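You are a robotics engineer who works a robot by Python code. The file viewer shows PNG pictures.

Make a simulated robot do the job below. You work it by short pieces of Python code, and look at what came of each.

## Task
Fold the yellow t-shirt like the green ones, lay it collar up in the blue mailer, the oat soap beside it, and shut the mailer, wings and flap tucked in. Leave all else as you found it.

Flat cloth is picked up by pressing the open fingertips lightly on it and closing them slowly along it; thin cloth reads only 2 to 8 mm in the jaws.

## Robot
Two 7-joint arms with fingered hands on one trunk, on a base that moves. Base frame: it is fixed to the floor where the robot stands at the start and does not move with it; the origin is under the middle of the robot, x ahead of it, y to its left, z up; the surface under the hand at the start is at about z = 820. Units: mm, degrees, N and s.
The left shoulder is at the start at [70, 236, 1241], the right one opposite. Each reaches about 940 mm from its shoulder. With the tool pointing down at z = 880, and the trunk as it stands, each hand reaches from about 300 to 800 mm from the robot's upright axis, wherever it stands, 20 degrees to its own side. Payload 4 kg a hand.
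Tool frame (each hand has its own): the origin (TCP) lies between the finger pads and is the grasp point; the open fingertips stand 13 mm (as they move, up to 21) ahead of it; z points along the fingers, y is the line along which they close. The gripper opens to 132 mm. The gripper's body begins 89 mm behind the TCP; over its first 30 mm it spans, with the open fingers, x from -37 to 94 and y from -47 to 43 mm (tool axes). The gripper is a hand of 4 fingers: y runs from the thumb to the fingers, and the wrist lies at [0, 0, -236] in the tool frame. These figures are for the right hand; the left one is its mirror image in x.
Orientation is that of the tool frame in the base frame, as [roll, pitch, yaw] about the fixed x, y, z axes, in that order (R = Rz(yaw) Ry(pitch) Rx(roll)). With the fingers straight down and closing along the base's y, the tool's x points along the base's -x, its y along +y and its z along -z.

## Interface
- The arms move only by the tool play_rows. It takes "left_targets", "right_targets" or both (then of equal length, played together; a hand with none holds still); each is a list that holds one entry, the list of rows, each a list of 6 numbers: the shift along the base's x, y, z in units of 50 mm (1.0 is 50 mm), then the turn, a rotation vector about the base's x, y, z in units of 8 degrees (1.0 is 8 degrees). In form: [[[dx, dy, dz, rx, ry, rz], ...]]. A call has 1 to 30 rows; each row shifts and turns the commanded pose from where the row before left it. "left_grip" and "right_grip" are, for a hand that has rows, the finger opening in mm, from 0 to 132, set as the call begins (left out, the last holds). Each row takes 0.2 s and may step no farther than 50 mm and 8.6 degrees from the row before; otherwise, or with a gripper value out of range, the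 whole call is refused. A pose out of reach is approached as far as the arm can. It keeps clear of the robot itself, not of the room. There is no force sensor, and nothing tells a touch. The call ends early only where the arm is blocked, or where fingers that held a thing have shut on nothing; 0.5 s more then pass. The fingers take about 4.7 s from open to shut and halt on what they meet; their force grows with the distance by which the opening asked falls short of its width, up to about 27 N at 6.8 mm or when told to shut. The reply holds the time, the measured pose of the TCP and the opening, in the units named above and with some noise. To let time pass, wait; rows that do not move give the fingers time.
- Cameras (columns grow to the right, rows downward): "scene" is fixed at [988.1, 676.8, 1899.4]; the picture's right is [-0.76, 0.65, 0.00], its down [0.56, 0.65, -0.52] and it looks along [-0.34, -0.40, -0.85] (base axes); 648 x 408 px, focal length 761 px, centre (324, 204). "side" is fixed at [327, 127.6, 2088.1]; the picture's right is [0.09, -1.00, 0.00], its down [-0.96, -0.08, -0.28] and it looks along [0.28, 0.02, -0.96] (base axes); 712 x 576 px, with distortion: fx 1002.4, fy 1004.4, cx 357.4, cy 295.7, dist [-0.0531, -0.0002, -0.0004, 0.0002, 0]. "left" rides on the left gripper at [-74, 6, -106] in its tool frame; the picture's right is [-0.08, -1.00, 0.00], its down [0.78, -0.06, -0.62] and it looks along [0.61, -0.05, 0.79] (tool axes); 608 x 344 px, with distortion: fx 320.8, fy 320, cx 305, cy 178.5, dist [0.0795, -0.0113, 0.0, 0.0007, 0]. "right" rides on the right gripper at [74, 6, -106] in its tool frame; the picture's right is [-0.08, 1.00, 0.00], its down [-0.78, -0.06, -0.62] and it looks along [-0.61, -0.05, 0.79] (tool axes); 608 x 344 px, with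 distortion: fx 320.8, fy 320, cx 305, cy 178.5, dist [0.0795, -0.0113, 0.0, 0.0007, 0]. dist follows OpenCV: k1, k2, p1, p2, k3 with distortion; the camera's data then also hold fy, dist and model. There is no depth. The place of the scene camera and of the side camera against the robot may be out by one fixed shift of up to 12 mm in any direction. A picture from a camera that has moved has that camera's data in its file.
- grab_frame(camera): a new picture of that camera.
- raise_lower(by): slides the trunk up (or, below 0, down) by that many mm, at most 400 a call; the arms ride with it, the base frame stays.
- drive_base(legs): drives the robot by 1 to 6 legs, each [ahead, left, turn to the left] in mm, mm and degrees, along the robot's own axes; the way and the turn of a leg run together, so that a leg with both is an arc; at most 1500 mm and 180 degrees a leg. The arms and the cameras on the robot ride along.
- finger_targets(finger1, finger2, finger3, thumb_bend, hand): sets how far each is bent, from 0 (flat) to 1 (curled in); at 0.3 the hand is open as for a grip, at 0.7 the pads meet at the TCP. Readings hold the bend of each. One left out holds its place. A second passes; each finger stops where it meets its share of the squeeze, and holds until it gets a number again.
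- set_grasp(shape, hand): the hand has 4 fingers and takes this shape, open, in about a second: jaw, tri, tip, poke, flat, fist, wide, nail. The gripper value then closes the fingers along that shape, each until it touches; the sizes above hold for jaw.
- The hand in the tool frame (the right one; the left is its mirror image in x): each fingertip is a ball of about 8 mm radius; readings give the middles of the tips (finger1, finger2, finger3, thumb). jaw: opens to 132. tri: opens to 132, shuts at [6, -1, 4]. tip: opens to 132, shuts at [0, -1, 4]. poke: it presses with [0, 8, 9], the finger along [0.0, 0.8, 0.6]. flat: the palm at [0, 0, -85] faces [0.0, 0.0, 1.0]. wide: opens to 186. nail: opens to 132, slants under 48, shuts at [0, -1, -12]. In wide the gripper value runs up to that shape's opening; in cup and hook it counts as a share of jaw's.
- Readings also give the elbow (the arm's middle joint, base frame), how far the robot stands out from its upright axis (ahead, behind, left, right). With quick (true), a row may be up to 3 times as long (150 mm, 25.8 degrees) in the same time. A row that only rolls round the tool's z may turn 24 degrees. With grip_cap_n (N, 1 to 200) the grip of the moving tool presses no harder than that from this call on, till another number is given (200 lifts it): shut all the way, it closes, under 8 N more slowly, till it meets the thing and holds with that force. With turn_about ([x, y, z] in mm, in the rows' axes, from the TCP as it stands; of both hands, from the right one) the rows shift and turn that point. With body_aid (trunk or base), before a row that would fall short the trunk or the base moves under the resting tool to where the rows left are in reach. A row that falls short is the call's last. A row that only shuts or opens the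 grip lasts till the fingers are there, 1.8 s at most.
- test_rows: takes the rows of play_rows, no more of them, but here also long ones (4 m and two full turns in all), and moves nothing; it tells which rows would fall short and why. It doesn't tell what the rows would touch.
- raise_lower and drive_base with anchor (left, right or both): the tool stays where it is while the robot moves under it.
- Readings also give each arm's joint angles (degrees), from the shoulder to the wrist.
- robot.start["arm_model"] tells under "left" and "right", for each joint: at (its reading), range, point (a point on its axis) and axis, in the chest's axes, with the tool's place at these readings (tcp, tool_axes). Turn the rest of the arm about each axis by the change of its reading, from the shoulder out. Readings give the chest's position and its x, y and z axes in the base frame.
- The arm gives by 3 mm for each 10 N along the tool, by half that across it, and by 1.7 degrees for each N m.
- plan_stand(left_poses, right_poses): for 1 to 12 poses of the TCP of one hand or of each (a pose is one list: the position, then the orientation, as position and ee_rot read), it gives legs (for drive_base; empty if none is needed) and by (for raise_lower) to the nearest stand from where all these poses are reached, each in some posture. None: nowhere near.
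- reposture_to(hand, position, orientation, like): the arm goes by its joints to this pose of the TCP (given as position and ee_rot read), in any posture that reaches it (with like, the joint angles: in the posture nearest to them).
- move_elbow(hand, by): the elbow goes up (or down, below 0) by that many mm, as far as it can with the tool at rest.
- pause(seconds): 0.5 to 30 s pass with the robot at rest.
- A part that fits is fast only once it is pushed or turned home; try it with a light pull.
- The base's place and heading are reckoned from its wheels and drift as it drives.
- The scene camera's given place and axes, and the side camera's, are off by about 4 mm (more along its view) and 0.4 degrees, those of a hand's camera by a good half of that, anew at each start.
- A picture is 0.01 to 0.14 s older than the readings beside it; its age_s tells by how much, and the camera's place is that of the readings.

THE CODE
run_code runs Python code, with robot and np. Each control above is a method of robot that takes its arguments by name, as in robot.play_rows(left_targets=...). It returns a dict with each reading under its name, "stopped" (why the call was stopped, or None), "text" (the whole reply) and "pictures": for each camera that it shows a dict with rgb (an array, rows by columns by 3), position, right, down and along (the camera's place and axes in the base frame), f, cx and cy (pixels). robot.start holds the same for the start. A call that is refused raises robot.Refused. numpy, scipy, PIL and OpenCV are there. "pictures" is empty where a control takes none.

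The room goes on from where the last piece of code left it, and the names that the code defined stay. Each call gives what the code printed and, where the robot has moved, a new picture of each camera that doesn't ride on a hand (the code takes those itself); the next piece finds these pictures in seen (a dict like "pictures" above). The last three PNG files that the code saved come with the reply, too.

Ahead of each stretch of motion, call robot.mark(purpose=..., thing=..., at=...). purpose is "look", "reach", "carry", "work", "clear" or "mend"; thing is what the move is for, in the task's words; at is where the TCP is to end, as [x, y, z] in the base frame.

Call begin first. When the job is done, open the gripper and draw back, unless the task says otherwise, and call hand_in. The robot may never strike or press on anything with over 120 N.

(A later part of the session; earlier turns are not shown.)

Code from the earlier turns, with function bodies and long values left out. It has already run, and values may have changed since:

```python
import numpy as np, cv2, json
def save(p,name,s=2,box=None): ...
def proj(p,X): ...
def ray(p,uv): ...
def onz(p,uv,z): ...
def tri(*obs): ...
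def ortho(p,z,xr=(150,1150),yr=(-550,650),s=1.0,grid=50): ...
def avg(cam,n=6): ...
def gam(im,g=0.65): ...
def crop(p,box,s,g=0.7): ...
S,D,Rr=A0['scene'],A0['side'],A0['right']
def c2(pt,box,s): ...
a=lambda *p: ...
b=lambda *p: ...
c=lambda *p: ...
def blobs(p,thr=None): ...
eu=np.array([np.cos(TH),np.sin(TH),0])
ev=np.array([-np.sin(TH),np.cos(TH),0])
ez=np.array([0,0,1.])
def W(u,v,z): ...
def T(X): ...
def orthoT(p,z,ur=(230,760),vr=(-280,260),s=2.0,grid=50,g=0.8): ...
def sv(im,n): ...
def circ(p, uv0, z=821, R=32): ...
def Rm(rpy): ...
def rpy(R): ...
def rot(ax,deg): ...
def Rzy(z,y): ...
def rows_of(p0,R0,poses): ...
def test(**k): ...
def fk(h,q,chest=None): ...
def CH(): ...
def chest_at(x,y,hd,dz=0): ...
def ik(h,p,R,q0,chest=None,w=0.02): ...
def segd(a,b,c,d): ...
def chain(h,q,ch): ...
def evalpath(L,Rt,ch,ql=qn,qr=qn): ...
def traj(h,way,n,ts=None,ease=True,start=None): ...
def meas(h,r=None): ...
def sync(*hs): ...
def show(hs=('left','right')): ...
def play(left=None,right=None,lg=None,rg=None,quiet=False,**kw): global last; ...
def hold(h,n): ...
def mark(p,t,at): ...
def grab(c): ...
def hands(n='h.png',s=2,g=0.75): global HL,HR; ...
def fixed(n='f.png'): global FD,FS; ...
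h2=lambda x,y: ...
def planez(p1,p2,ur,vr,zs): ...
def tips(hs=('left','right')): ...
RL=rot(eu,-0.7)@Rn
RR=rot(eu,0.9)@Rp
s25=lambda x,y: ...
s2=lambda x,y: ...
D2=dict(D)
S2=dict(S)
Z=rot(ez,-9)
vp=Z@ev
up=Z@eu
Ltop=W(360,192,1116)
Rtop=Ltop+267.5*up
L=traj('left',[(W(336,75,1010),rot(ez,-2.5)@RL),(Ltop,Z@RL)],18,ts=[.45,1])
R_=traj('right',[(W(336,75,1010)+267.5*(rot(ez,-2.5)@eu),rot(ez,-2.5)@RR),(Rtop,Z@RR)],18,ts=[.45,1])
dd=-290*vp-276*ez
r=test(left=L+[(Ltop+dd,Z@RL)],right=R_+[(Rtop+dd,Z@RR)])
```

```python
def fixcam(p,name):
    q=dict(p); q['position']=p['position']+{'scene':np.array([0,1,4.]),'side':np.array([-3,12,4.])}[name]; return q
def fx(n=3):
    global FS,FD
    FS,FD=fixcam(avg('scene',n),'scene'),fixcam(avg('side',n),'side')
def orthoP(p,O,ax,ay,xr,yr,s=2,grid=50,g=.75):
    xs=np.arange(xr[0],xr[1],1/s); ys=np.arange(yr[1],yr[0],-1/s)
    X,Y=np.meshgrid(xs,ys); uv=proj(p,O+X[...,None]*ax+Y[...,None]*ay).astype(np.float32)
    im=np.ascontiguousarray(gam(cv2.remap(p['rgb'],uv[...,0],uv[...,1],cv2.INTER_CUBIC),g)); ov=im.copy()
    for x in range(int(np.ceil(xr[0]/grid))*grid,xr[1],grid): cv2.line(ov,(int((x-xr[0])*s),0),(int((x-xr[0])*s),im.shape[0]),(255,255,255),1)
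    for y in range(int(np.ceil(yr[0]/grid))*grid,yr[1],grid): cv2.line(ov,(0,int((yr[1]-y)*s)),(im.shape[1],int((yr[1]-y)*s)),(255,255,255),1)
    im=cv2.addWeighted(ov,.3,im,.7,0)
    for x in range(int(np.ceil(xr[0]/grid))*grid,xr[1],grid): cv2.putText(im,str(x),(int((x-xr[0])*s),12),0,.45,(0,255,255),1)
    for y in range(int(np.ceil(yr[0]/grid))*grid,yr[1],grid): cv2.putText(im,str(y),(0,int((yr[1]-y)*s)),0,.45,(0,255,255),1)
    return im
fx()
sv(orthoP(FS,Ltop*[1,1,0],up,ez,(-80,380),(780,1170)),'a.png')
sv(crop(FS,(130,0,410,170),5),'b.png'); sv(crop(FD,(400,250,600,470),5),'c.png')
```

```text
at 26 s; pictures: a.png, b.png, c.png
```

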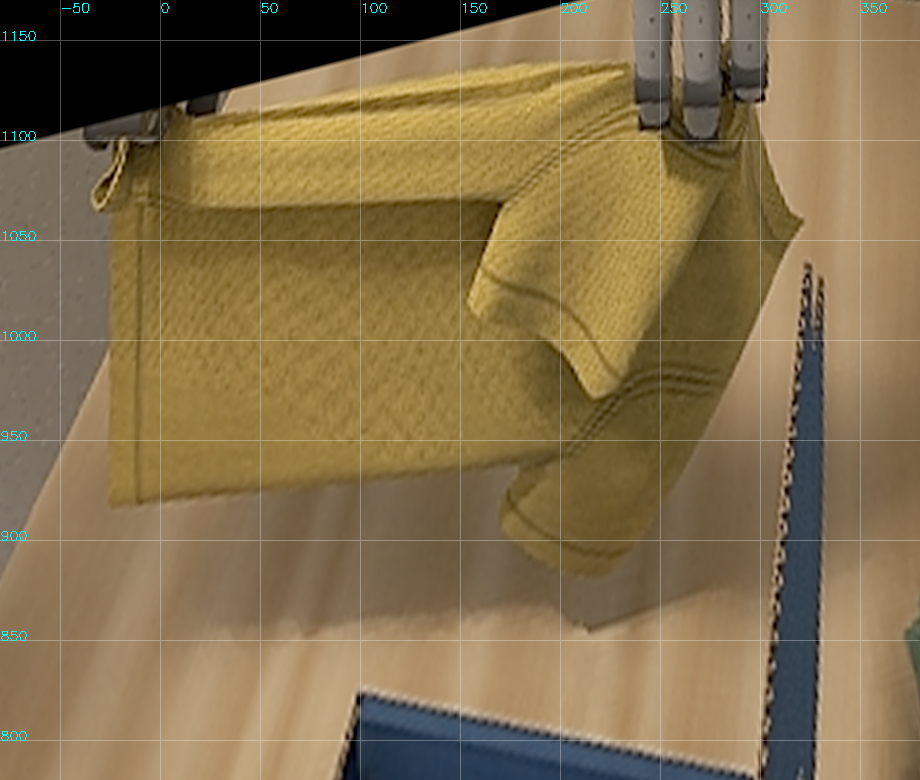

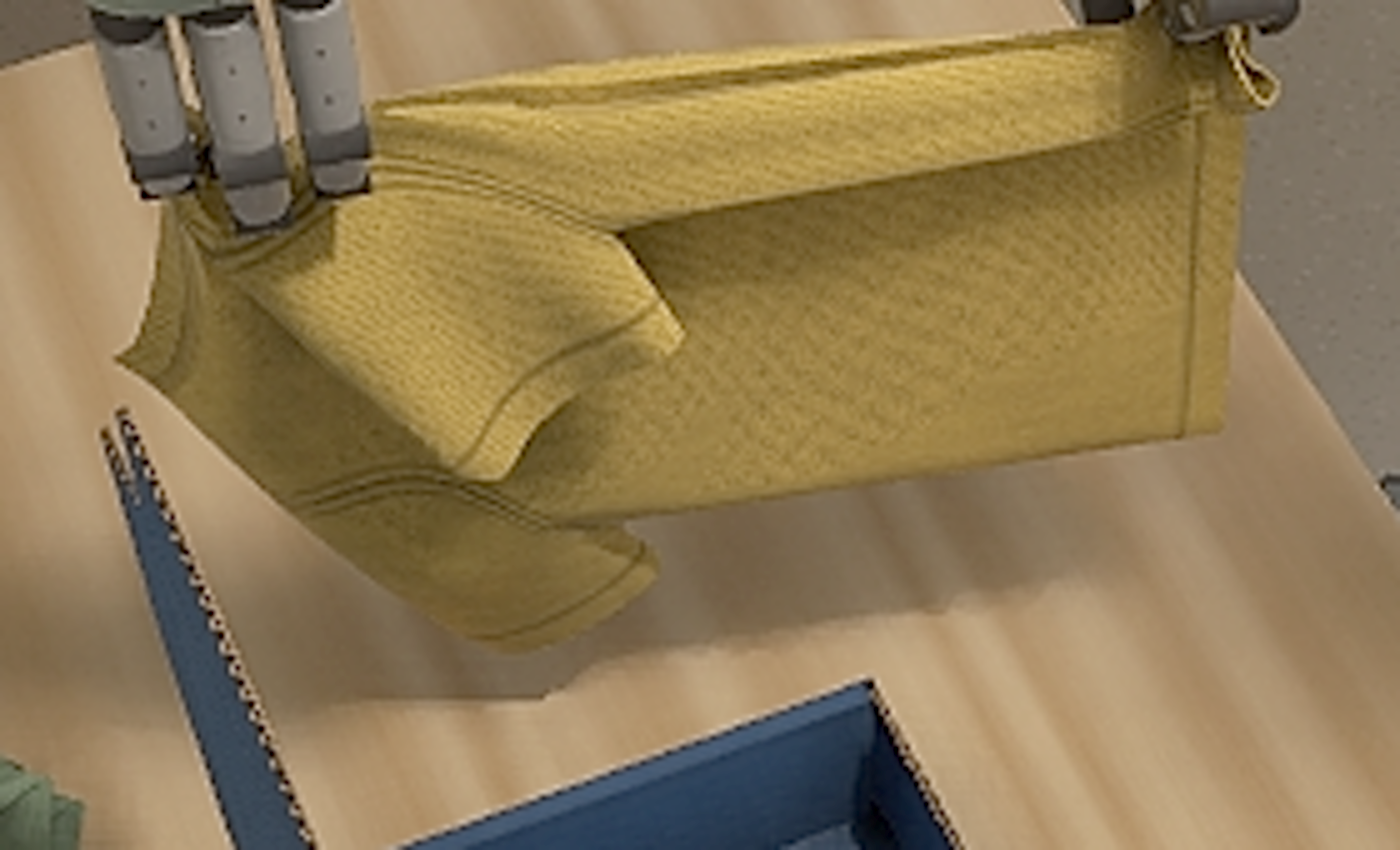

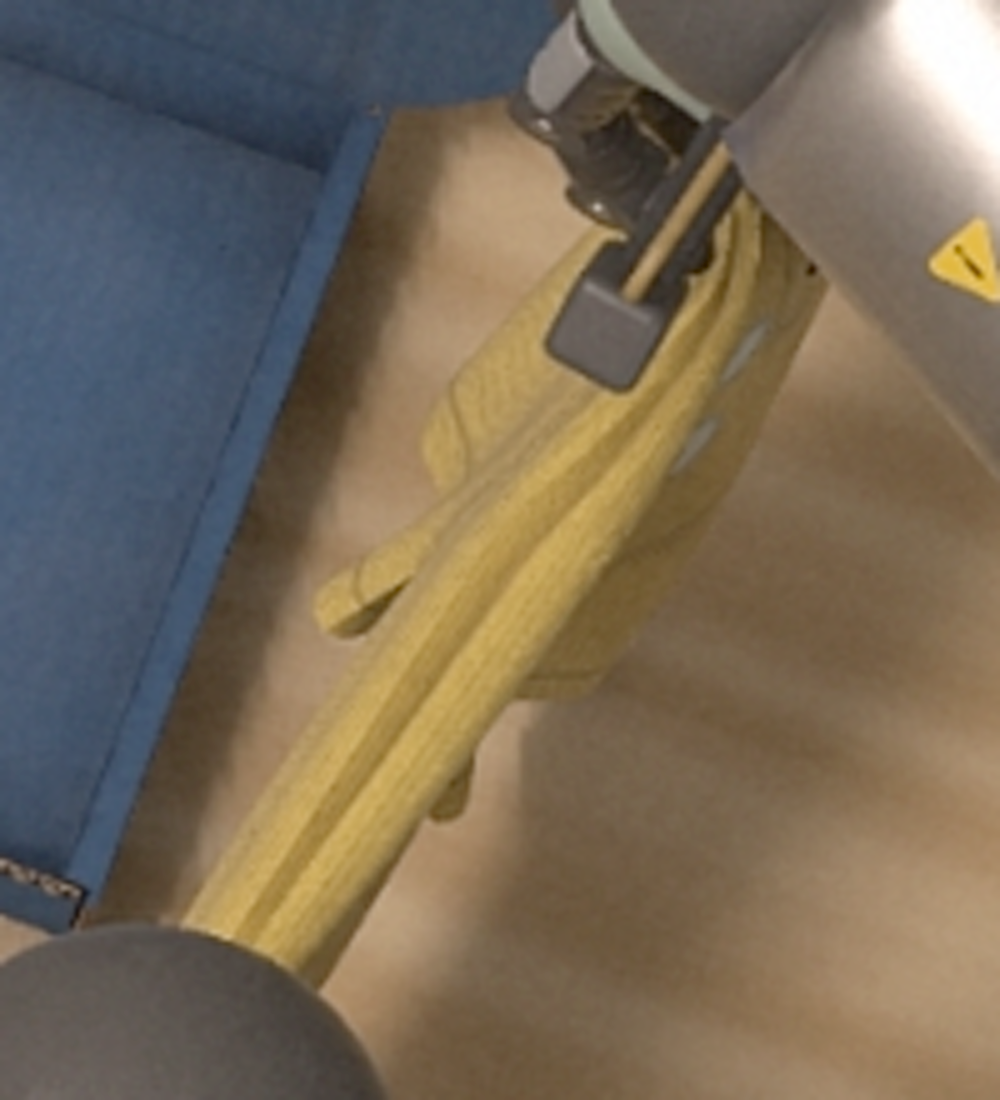

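```python
def lay(h,top,pts,n,R): return traj(h,[(top*[1,1,0]-d*vp+z*ez,R) for d,z in pts],n)
pts=[(8,1092),(85,1045),(215,915)]
mark('work','yellow t-shirt',Rtop*[1,1,0]-290*vp+842*ez)
play(left=lay('left',Ltop,pts,22,Z@RL),right=lay('right',Rtop,pts,22,Z@RR)); hands(); fx()
sv(crop(FS,(130,0,410,170),5),'b.png')
```

```text
left T [328.  -19.8 915.1] err [1.6 0.6 0.1] rot [ 0.2 -0.1 -0.2] open 0.0 bend [0.79, 0.67, 0.74, 0.73] q [ 114.  -12. -110.  114.  -58.   12.  100.]
right T [589.1 -64.3 915.8] err [-1.4 -2.1  0.8] rot [ 0.4 -0.1 -0.2] open 0.0 bend [0.73, 0.7, 0.79, 0.68] q [ 111.   36. -124.   99.  -65.   13.   87.]
t 30.5 stopped None chest [4.3, -2.0, 1241.7]
at 31 s; pictures: scene, side, h.png, b.png
```

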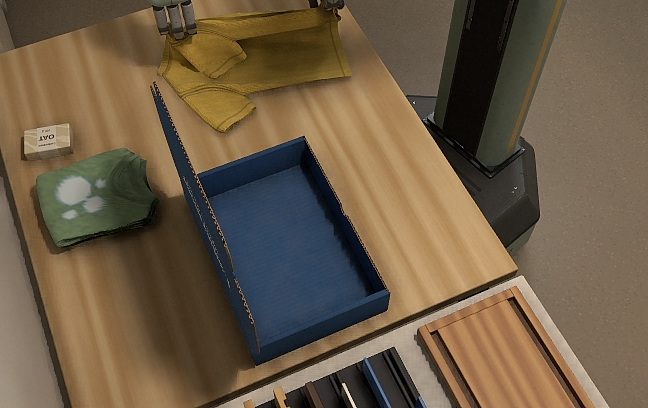

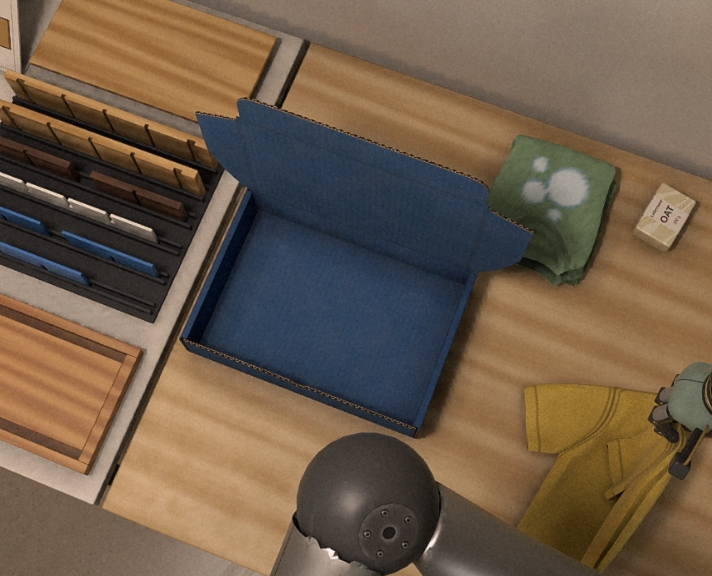

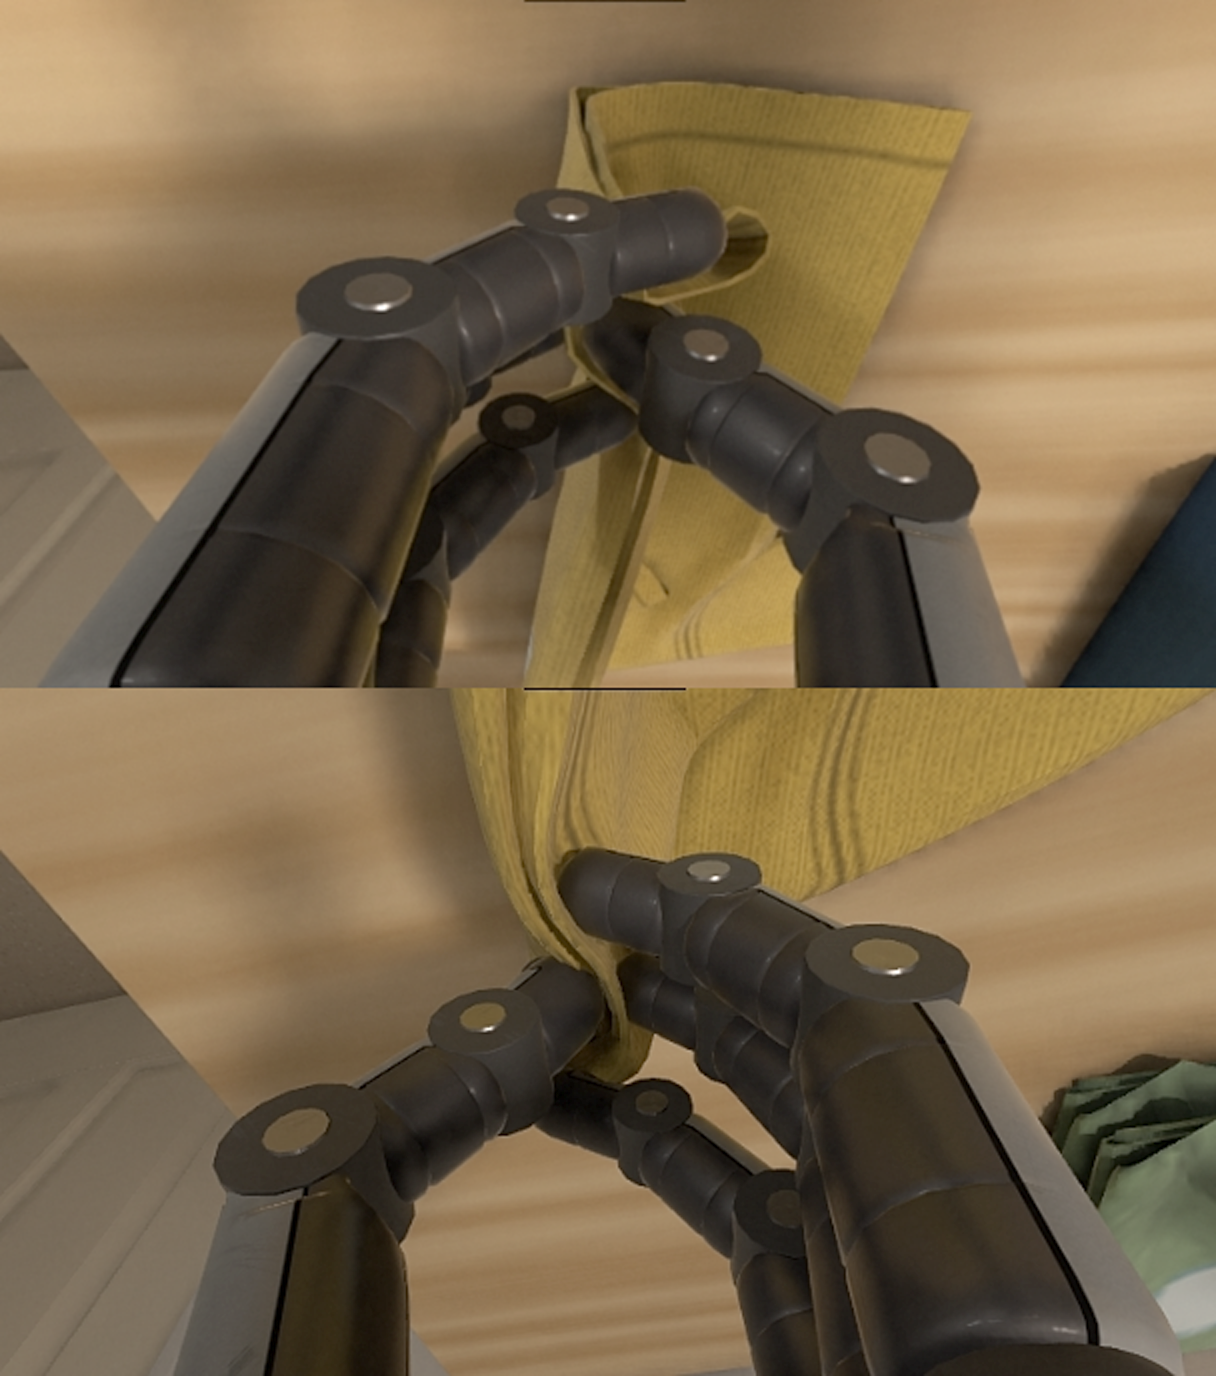

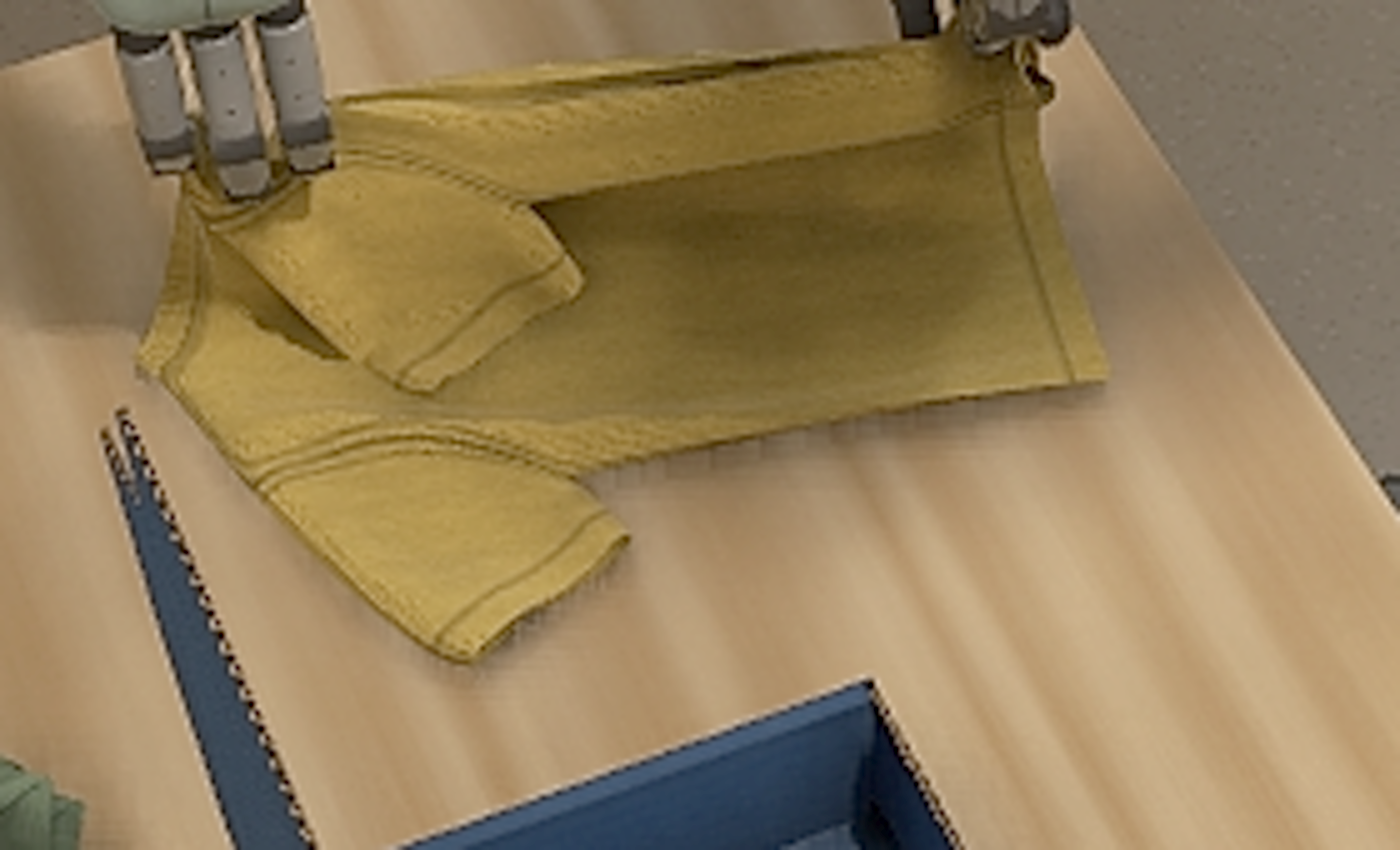

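```python
pts=[(250,872),(284,844)]
L=lay('left',Ltop,pts,8,Z@RL); R_=lay('right',Rtop,pts,8,Z@RR)
r=test(left=L+[(Ltop*[1,1,0]-315*vp+850*ez,Z@RL),(Ltop*[1,1,0]-322*vp+900*ez,Z@RL)])
play(left=L,right=R_); hands(); fx()
sv(crop(FS,(130,0,410,170),5),'b.png')
```

```text
left hand would fall short: row 10 (row 10: joint 2, 5 at its end (1 is at the shoulder); short by 51.0 mm and 1.0 degrees; the last pose is in reach with the trunk moved by -300.0 mm; with body_aid the robot looks for a place from which the rows are in reach)
left fingertips at the last pose, as now bent (base frame): [[247.0, -187.0, 902.0], [258.0, -218.0, 894.0], [285.0, -214.0, 897.0], [265.0, -202.0, 899.0]]
left T [316.6 -88.4 844.1] err [1.  0.2 0.1] rot [ 0.2  0.  -0.2] open 0.0 bend [0.79, 0.67, 0.74, 0.73] q [  99.  -24. -111.   99.  -64.    4.   97.]
right T [ 578.7 -131.9  845.1] err [-1.1 -1.6  1.1] rot [ 0.4 -0.1 -0.2] open 0.0 bend [0.73, 0.7, 0.79, 0.68] q [ 104.   45. -126.  102.  -62.    4.   79.]
t 32.7 stopped None chest [4.2, -2.7, 1243.5]
at 33 s; pictures: scene, side, h.png, b.png
```

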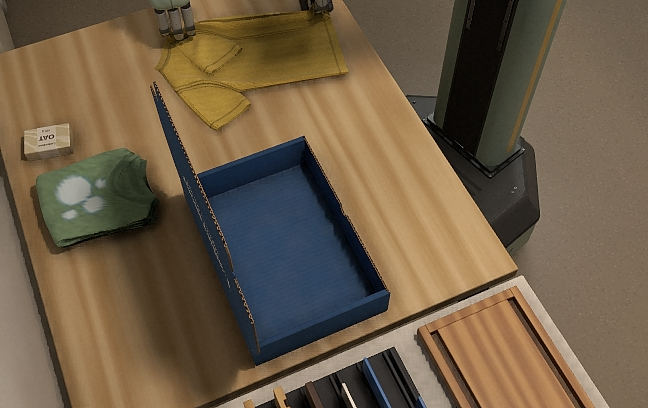

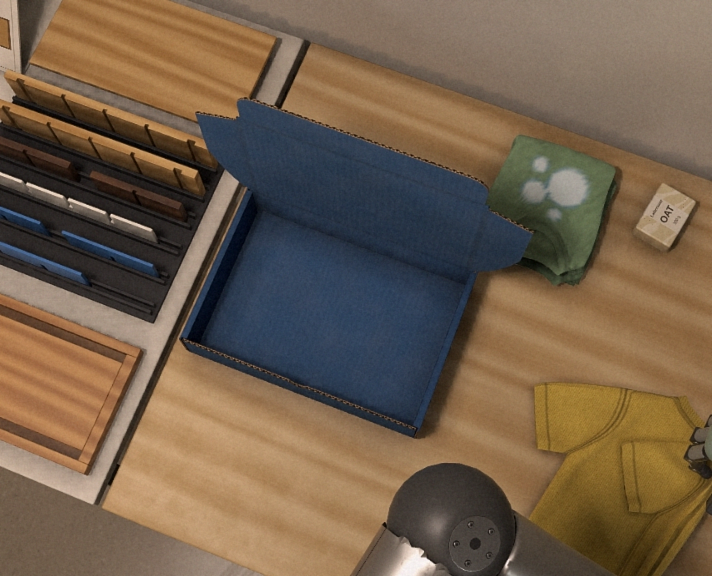

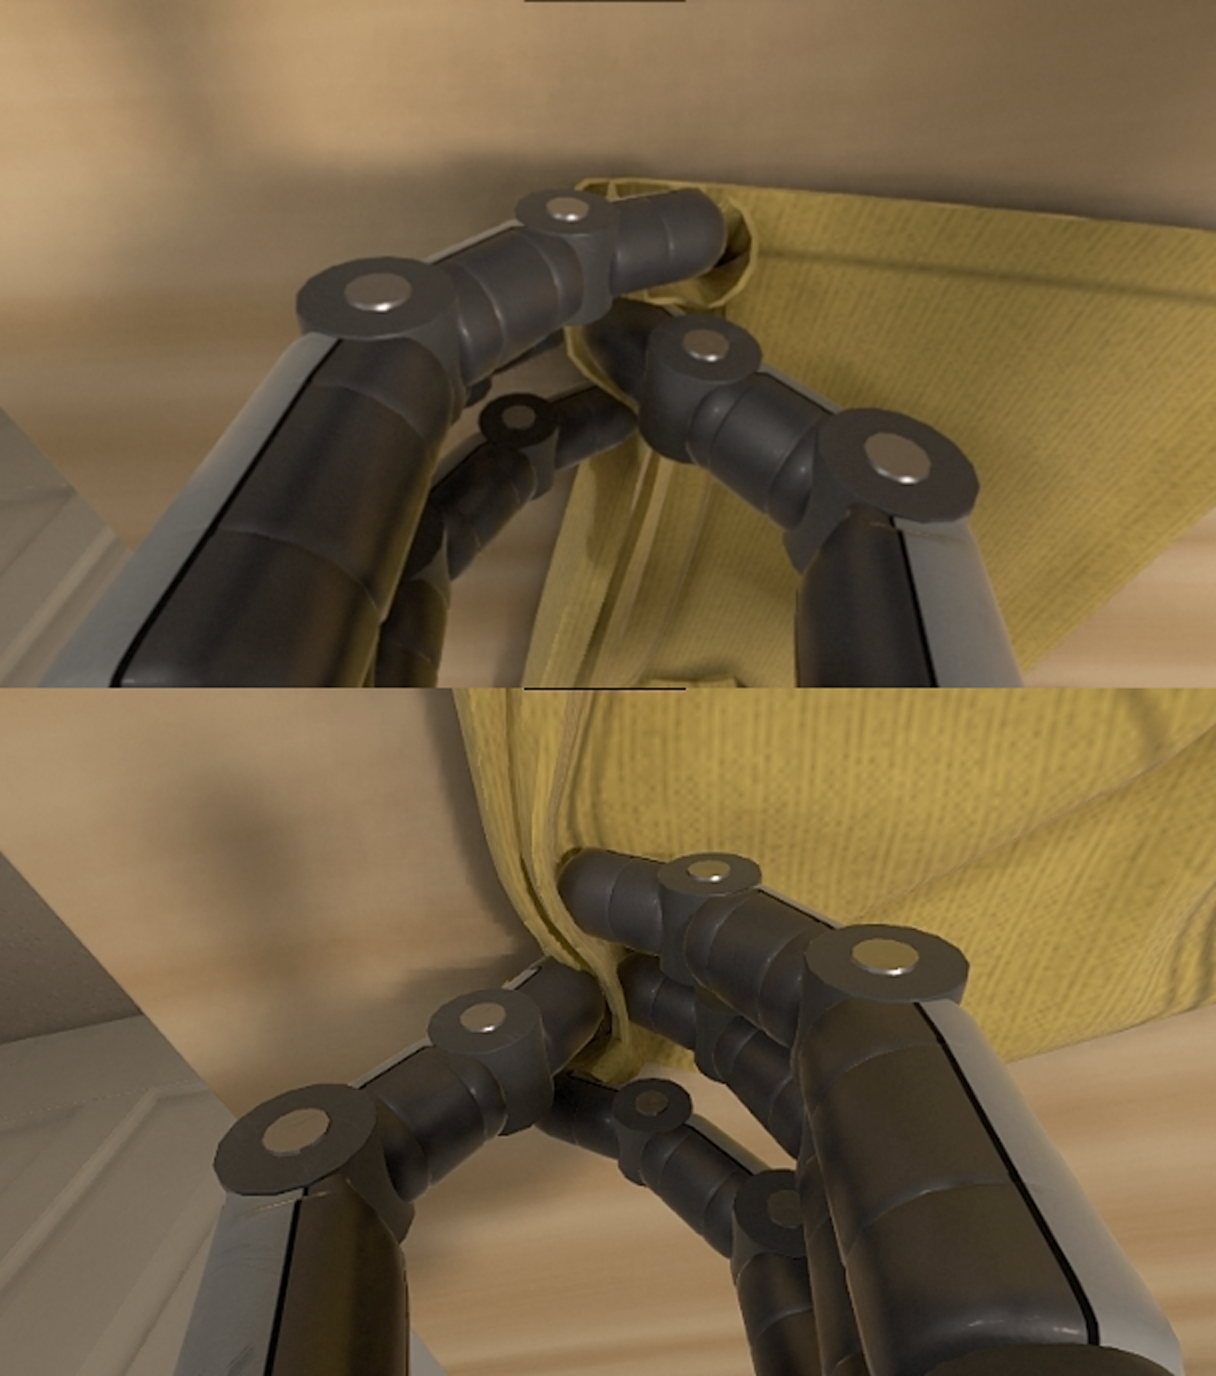

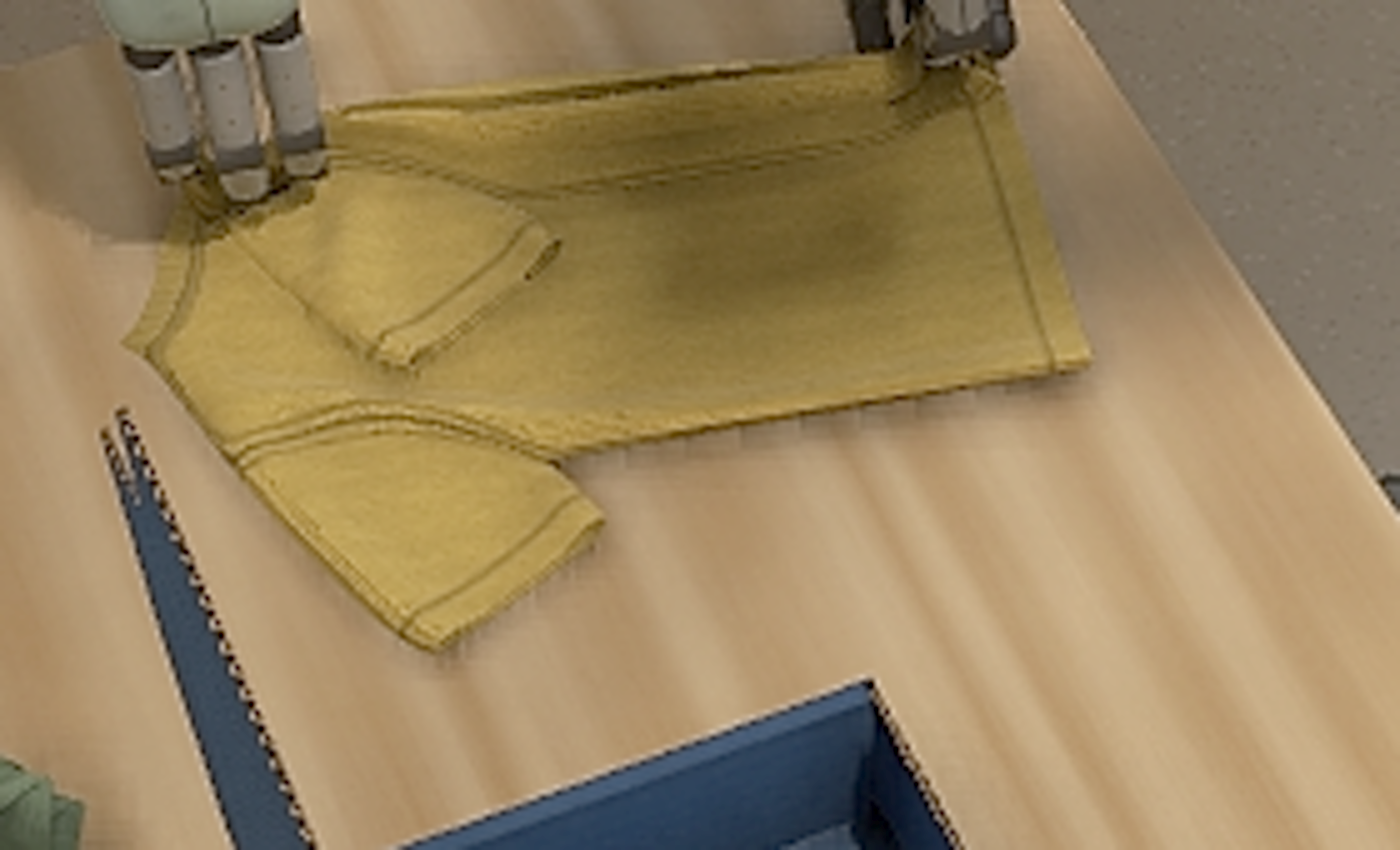

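```python
def rel(h,top,R,d1,d2):
    return traj(h,[(top*[1,1,0]-d1*vp+846*ez,R),(top*[1,1,0]-(d1+4)*vp+858*ez,R),(top*[1,1,0]-d2*vp+900*ez,R)],14,ts=[.5,.7,1],ease=False)
L=rel('left',Ltop,Z@RL,298,280); R_=rel('right',Rtop,Z@RR,300,300)
r=test(left=L,right=R_)
if 'every row' in r['text']:
    mark('clear','yellow t-shirt',R_[-1][0])
    play(left=L,right=R_,lg=36,rg=36); hands(); fx()
    sv(orthoT(FS,824,(230,700),(-240,200),2.5),'b.png')
```

```text
every row is in reach
left fingertips at the last pose, as now bent (base frame): [[265.0, -149.0, 902.0], [275.0, -180.0, 894.0], [303.0, -176.0, 897.0], [283.0, -164.0, 899.0]]
right fingertips at the last pose, as now bent (base frame): [[493.0, -291.0, 898.0], [517.0, -294.0, 894.0], [529.0, -322.0, 902.0], [509.0, -311.0, 897.0]]
left T [316.6 -84.5 900.3] err [0.4 0.  0.3] rot [ 0.1  0.  -0.1] open 36.5 bend [0.59, 0.59, 0.59, 0.59] q [ 102.  -20. -102.  103.  -71.    7.   98.]
right T [ 576.5 -148.3  900.4] err [-0.8 -2.2  0.4] rot [ 0.   0.1 -0.1] open 37.1 bend [0.59, 0.59, 0.59, 0.59] q [ 111.   49. -124.  105.  -68.    8.   79.]
t 36.6 stopped None chest [4.3, -2.3, 1240.7]
at 37 s; pictures: scene, side, h.png, b.png
```

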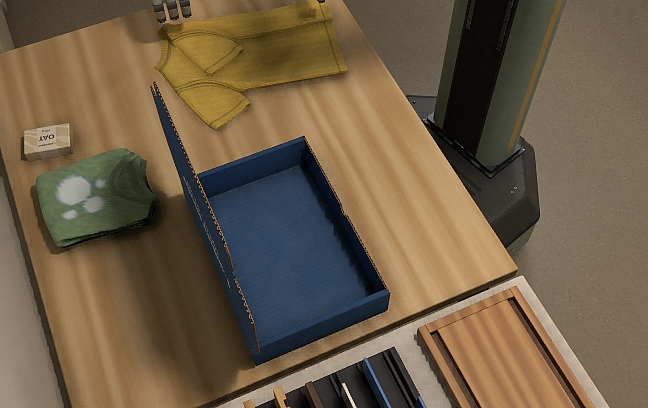

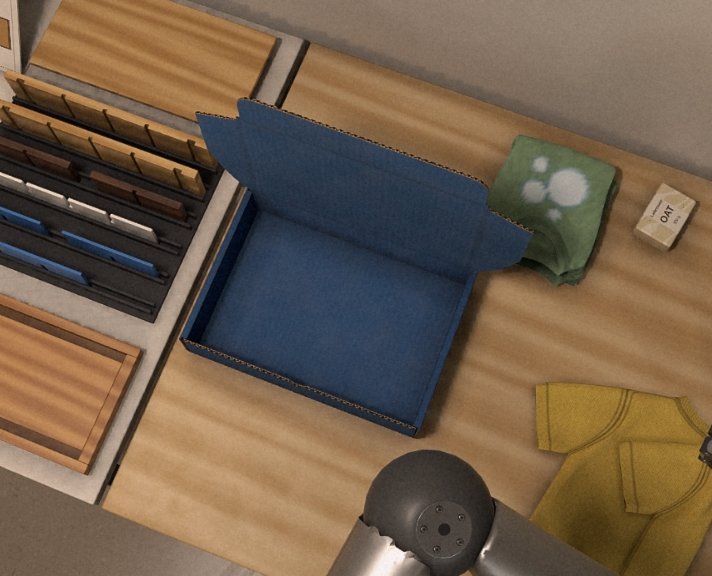

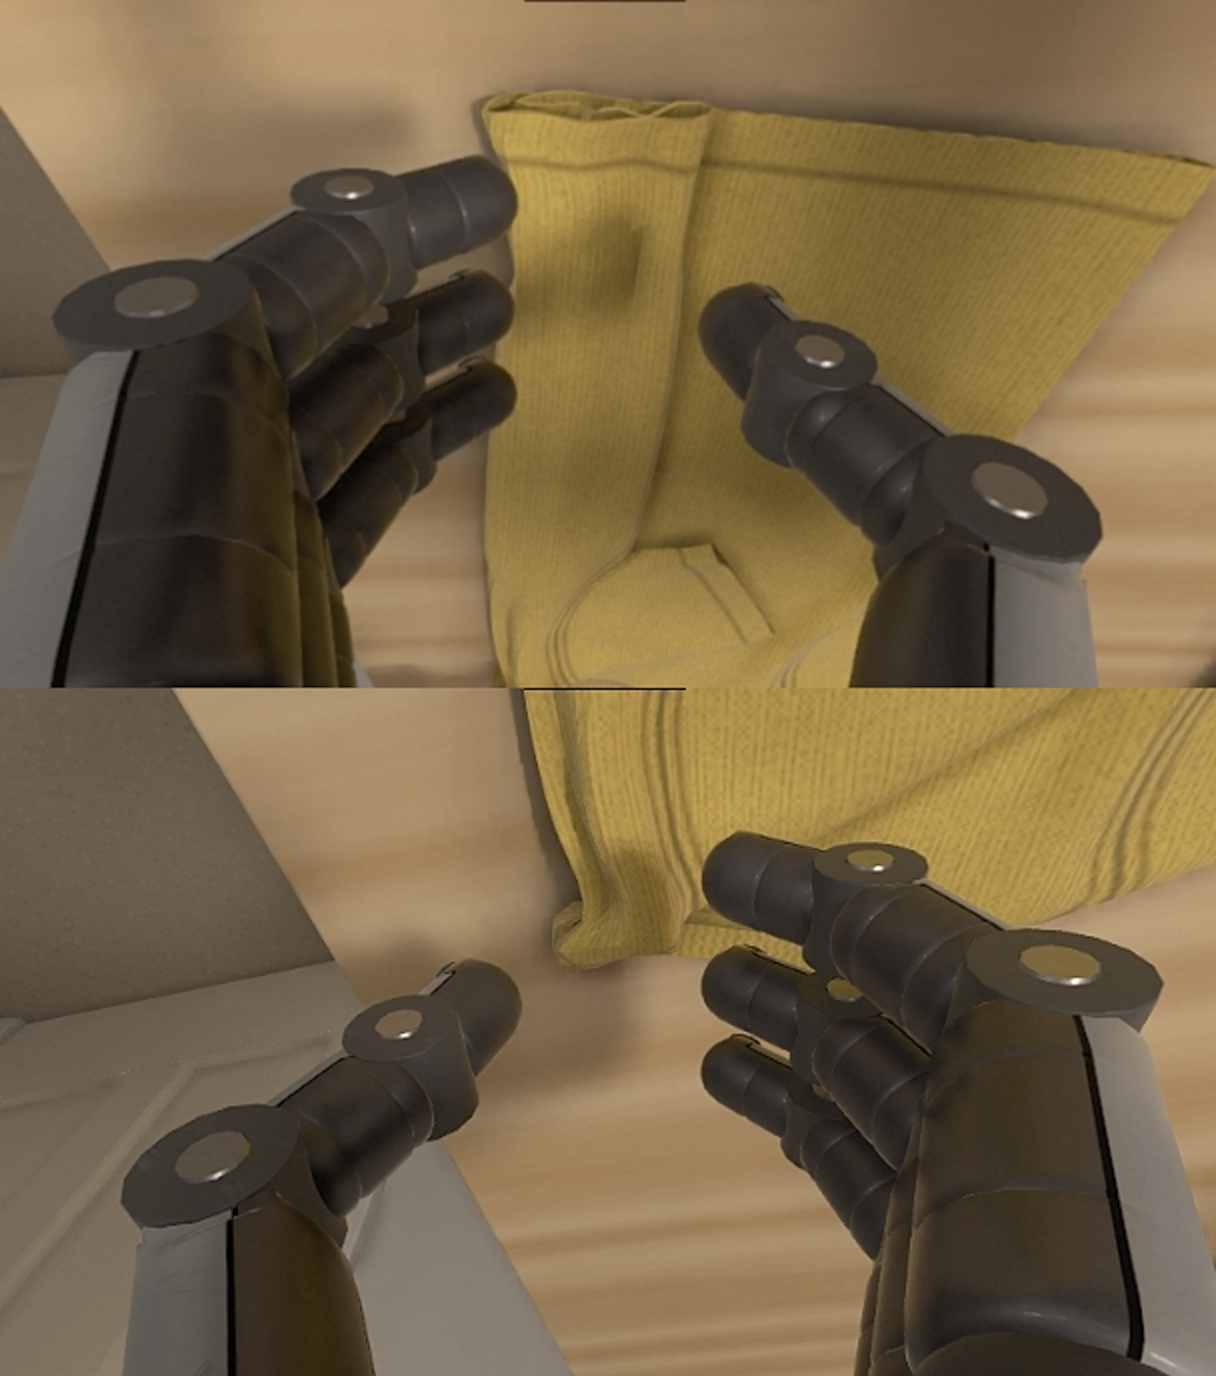

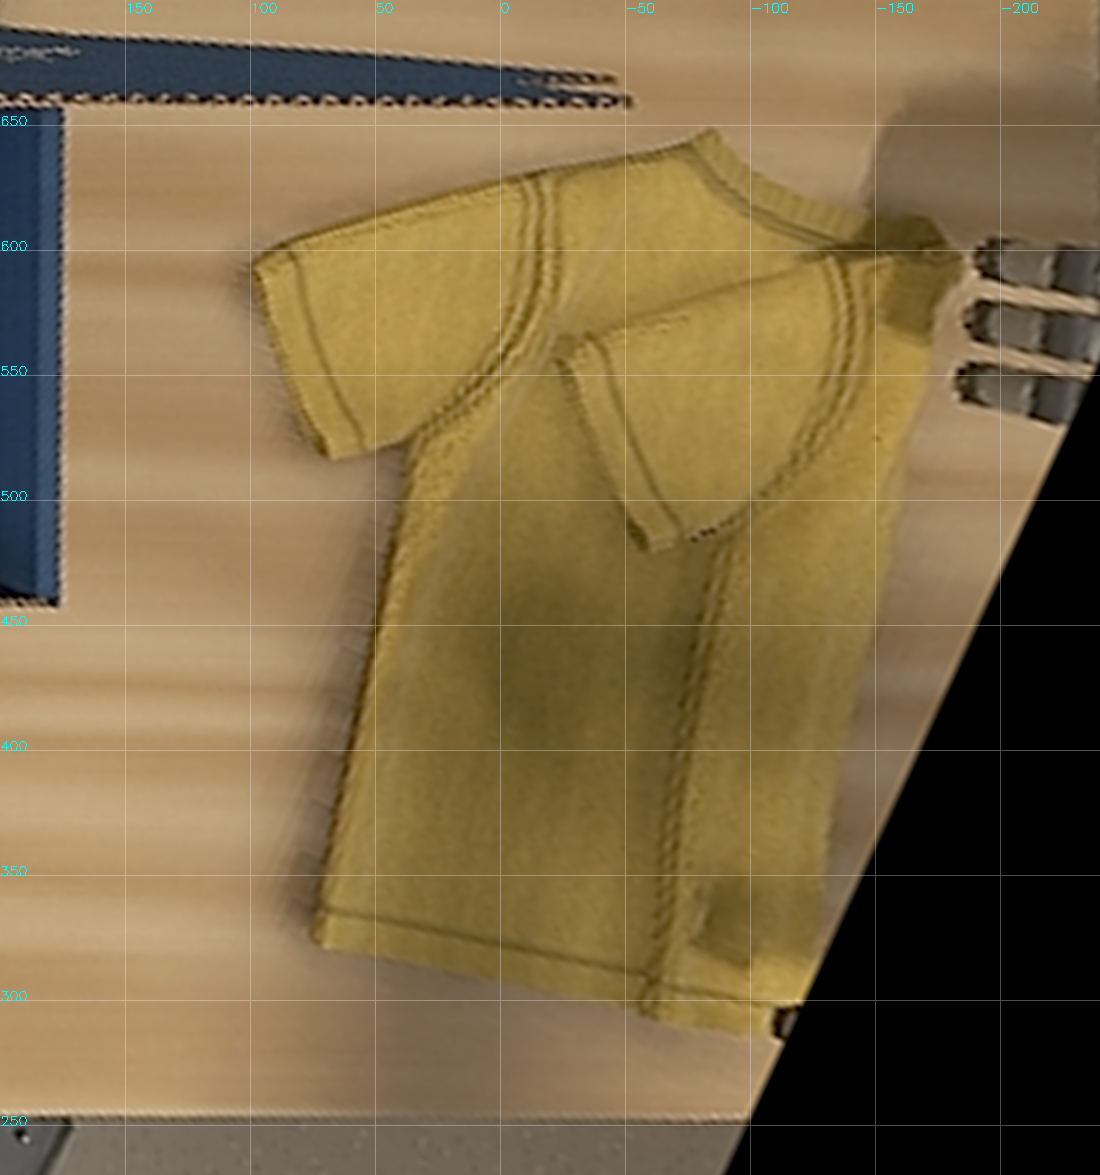

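```python
def frame(deg):
    global Z,vp,up
    Z=rot(ez,deg); vp=Z@ev; up=Z@eu
def Q(a,b,z): return a*up+b*vp+z*ez
def TQ(X): return np.array([X@up,X@vp,X[2]]).round(1)
def oq(p,z,ar=(250,700),br=(-100,230),s=2,g=.75): # a up, b to the left; labels along the top are -b
    return orthoP(p,z*ez,-vp,up,(-br[1],-br[0]),ar,s,50,g)
frame(-10.5)
sv(np.hstack([oq(FS,825),oq(FD,825)]),'a.png'); sv(np.hstack([oq(HL,825),oq(HR,825)]),'b.png')
print(TQ(meas('left')[0]),TQ(meas('right')[0]))
```

```text
[326.7 -25.4 900.3] [593.9 -40.8 900.4]
at 37 s; pictures: a.png, b.png
```

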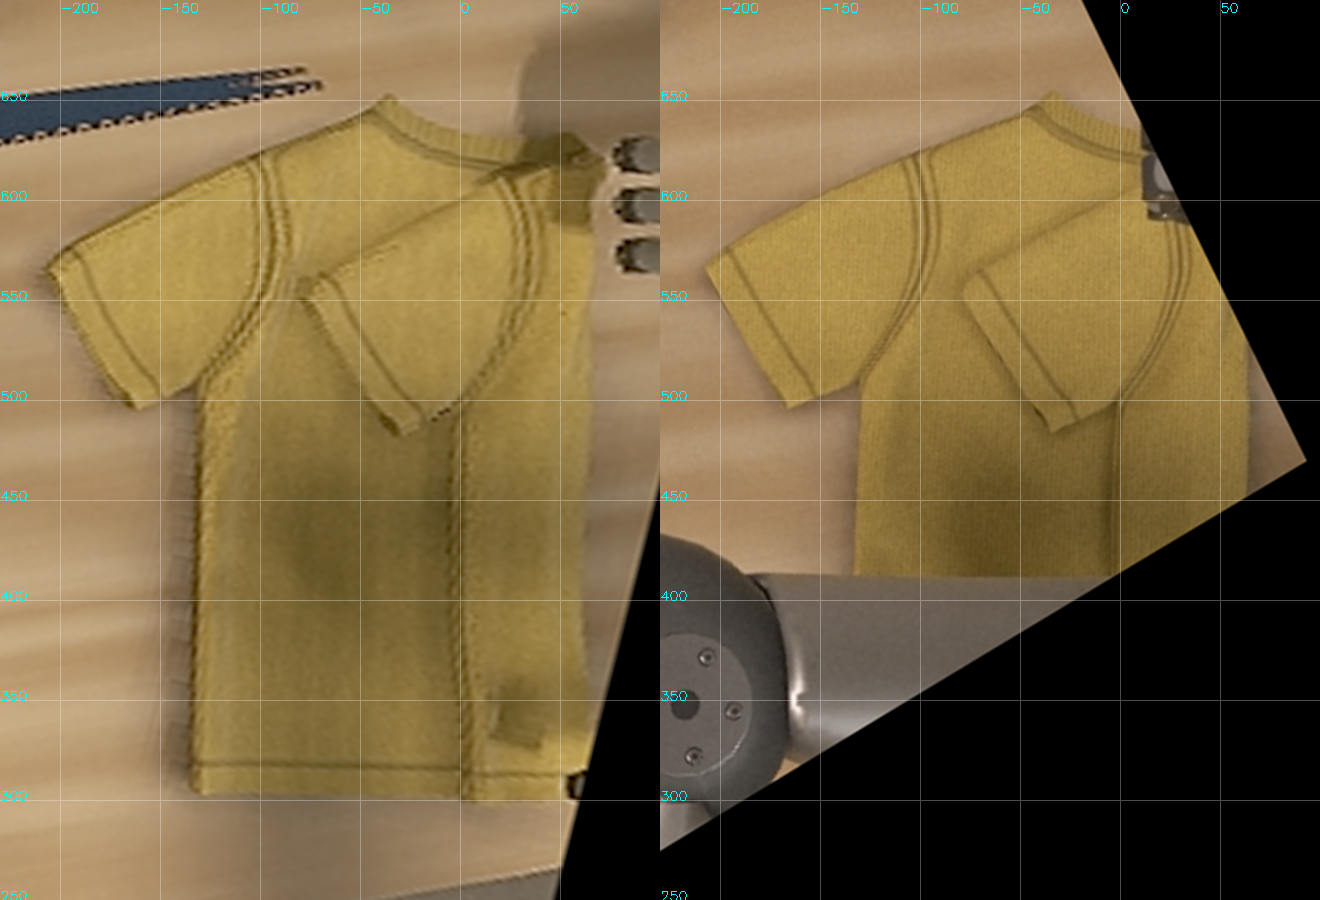

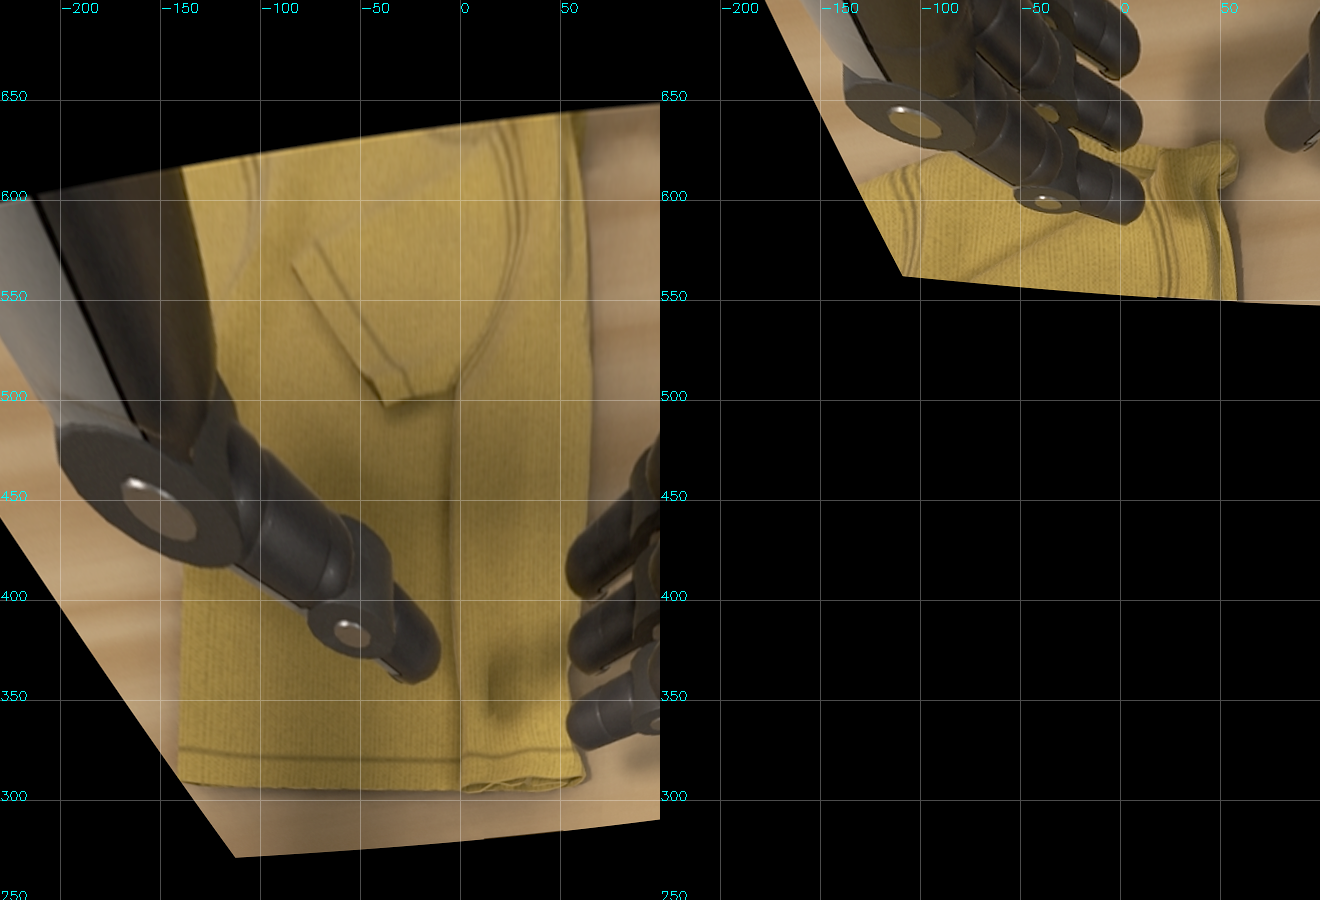

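```python
RL2=Z@RL; RR2=Z@RR
L=traj('left',[(Q(334,60,892),RL2),(Q(335,110,858),RL2)],11); R_=traj('right',[(Q(565,95,895),RR2),(Q(550,172,858),RR2)],11)
r=test(left=L,right=R_)
if 'every row' in r['text']:
    mark('reach','yellow t-shirt',Q(550,172,833))
    play(left=L,right=R_,lg=28,rg=28); tips(); hands(); fx()
    sv(np.hstack([oq(HL,824,(270,620),(0,250),2.5),oq(HR,824,(270,620),(0,250),2.5)]),'b.png')
```

```text
every row is in reach
left fingertips at the last pose, as now bent (base frame): [[317.0, -64.0, 853.0], [338.0, -74.0, 853.0], [358.0, -85.0, 853.0], [362.0, -26.0, 854.0]]
right fingertips at the last pose, as now bent (base frame): [[559.0, -59.0, 854.0], [580.0, -69.0, 854.0], [600.0, -80.0, 854.0], [556.0, -118.0, 855.0]]
left T [349.9  47.2 858.1] err [0.4 0.1 0.1] rot [ 0.3  0.1 -0.1] open 27.8 bend [0.62, 0.61, 0.62, 0.61] q [  98.   -0. -111.  113.  -67.   -0.   85.]
right T [571.3  67.5 859. ] err [-0.8 -1.4  1. ] rot [0.1 0.2 0.1] open 27.3 bend [0.62, 0.62, 0.62, 0.61] q [  99.   17. -117.   86.  -65.   10.   95.]
t 40.0 stopped None chest [5.0, -0.8, 1241.5]
left [[-23.7, 21.9, 6.4], [0.7, 21.6, 5.0], [23.9, 21.3, 5.5], [0.2, -22.7, 3.1]]
right [[23.5, 21.7, 5.3], [-0.2, 22.0, 4.7], [-23.7, 22.1, 4.9], [-0.4, -22.4, 3.0]]
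at 40 s; pictures: scene, side, h.png, b.png
```

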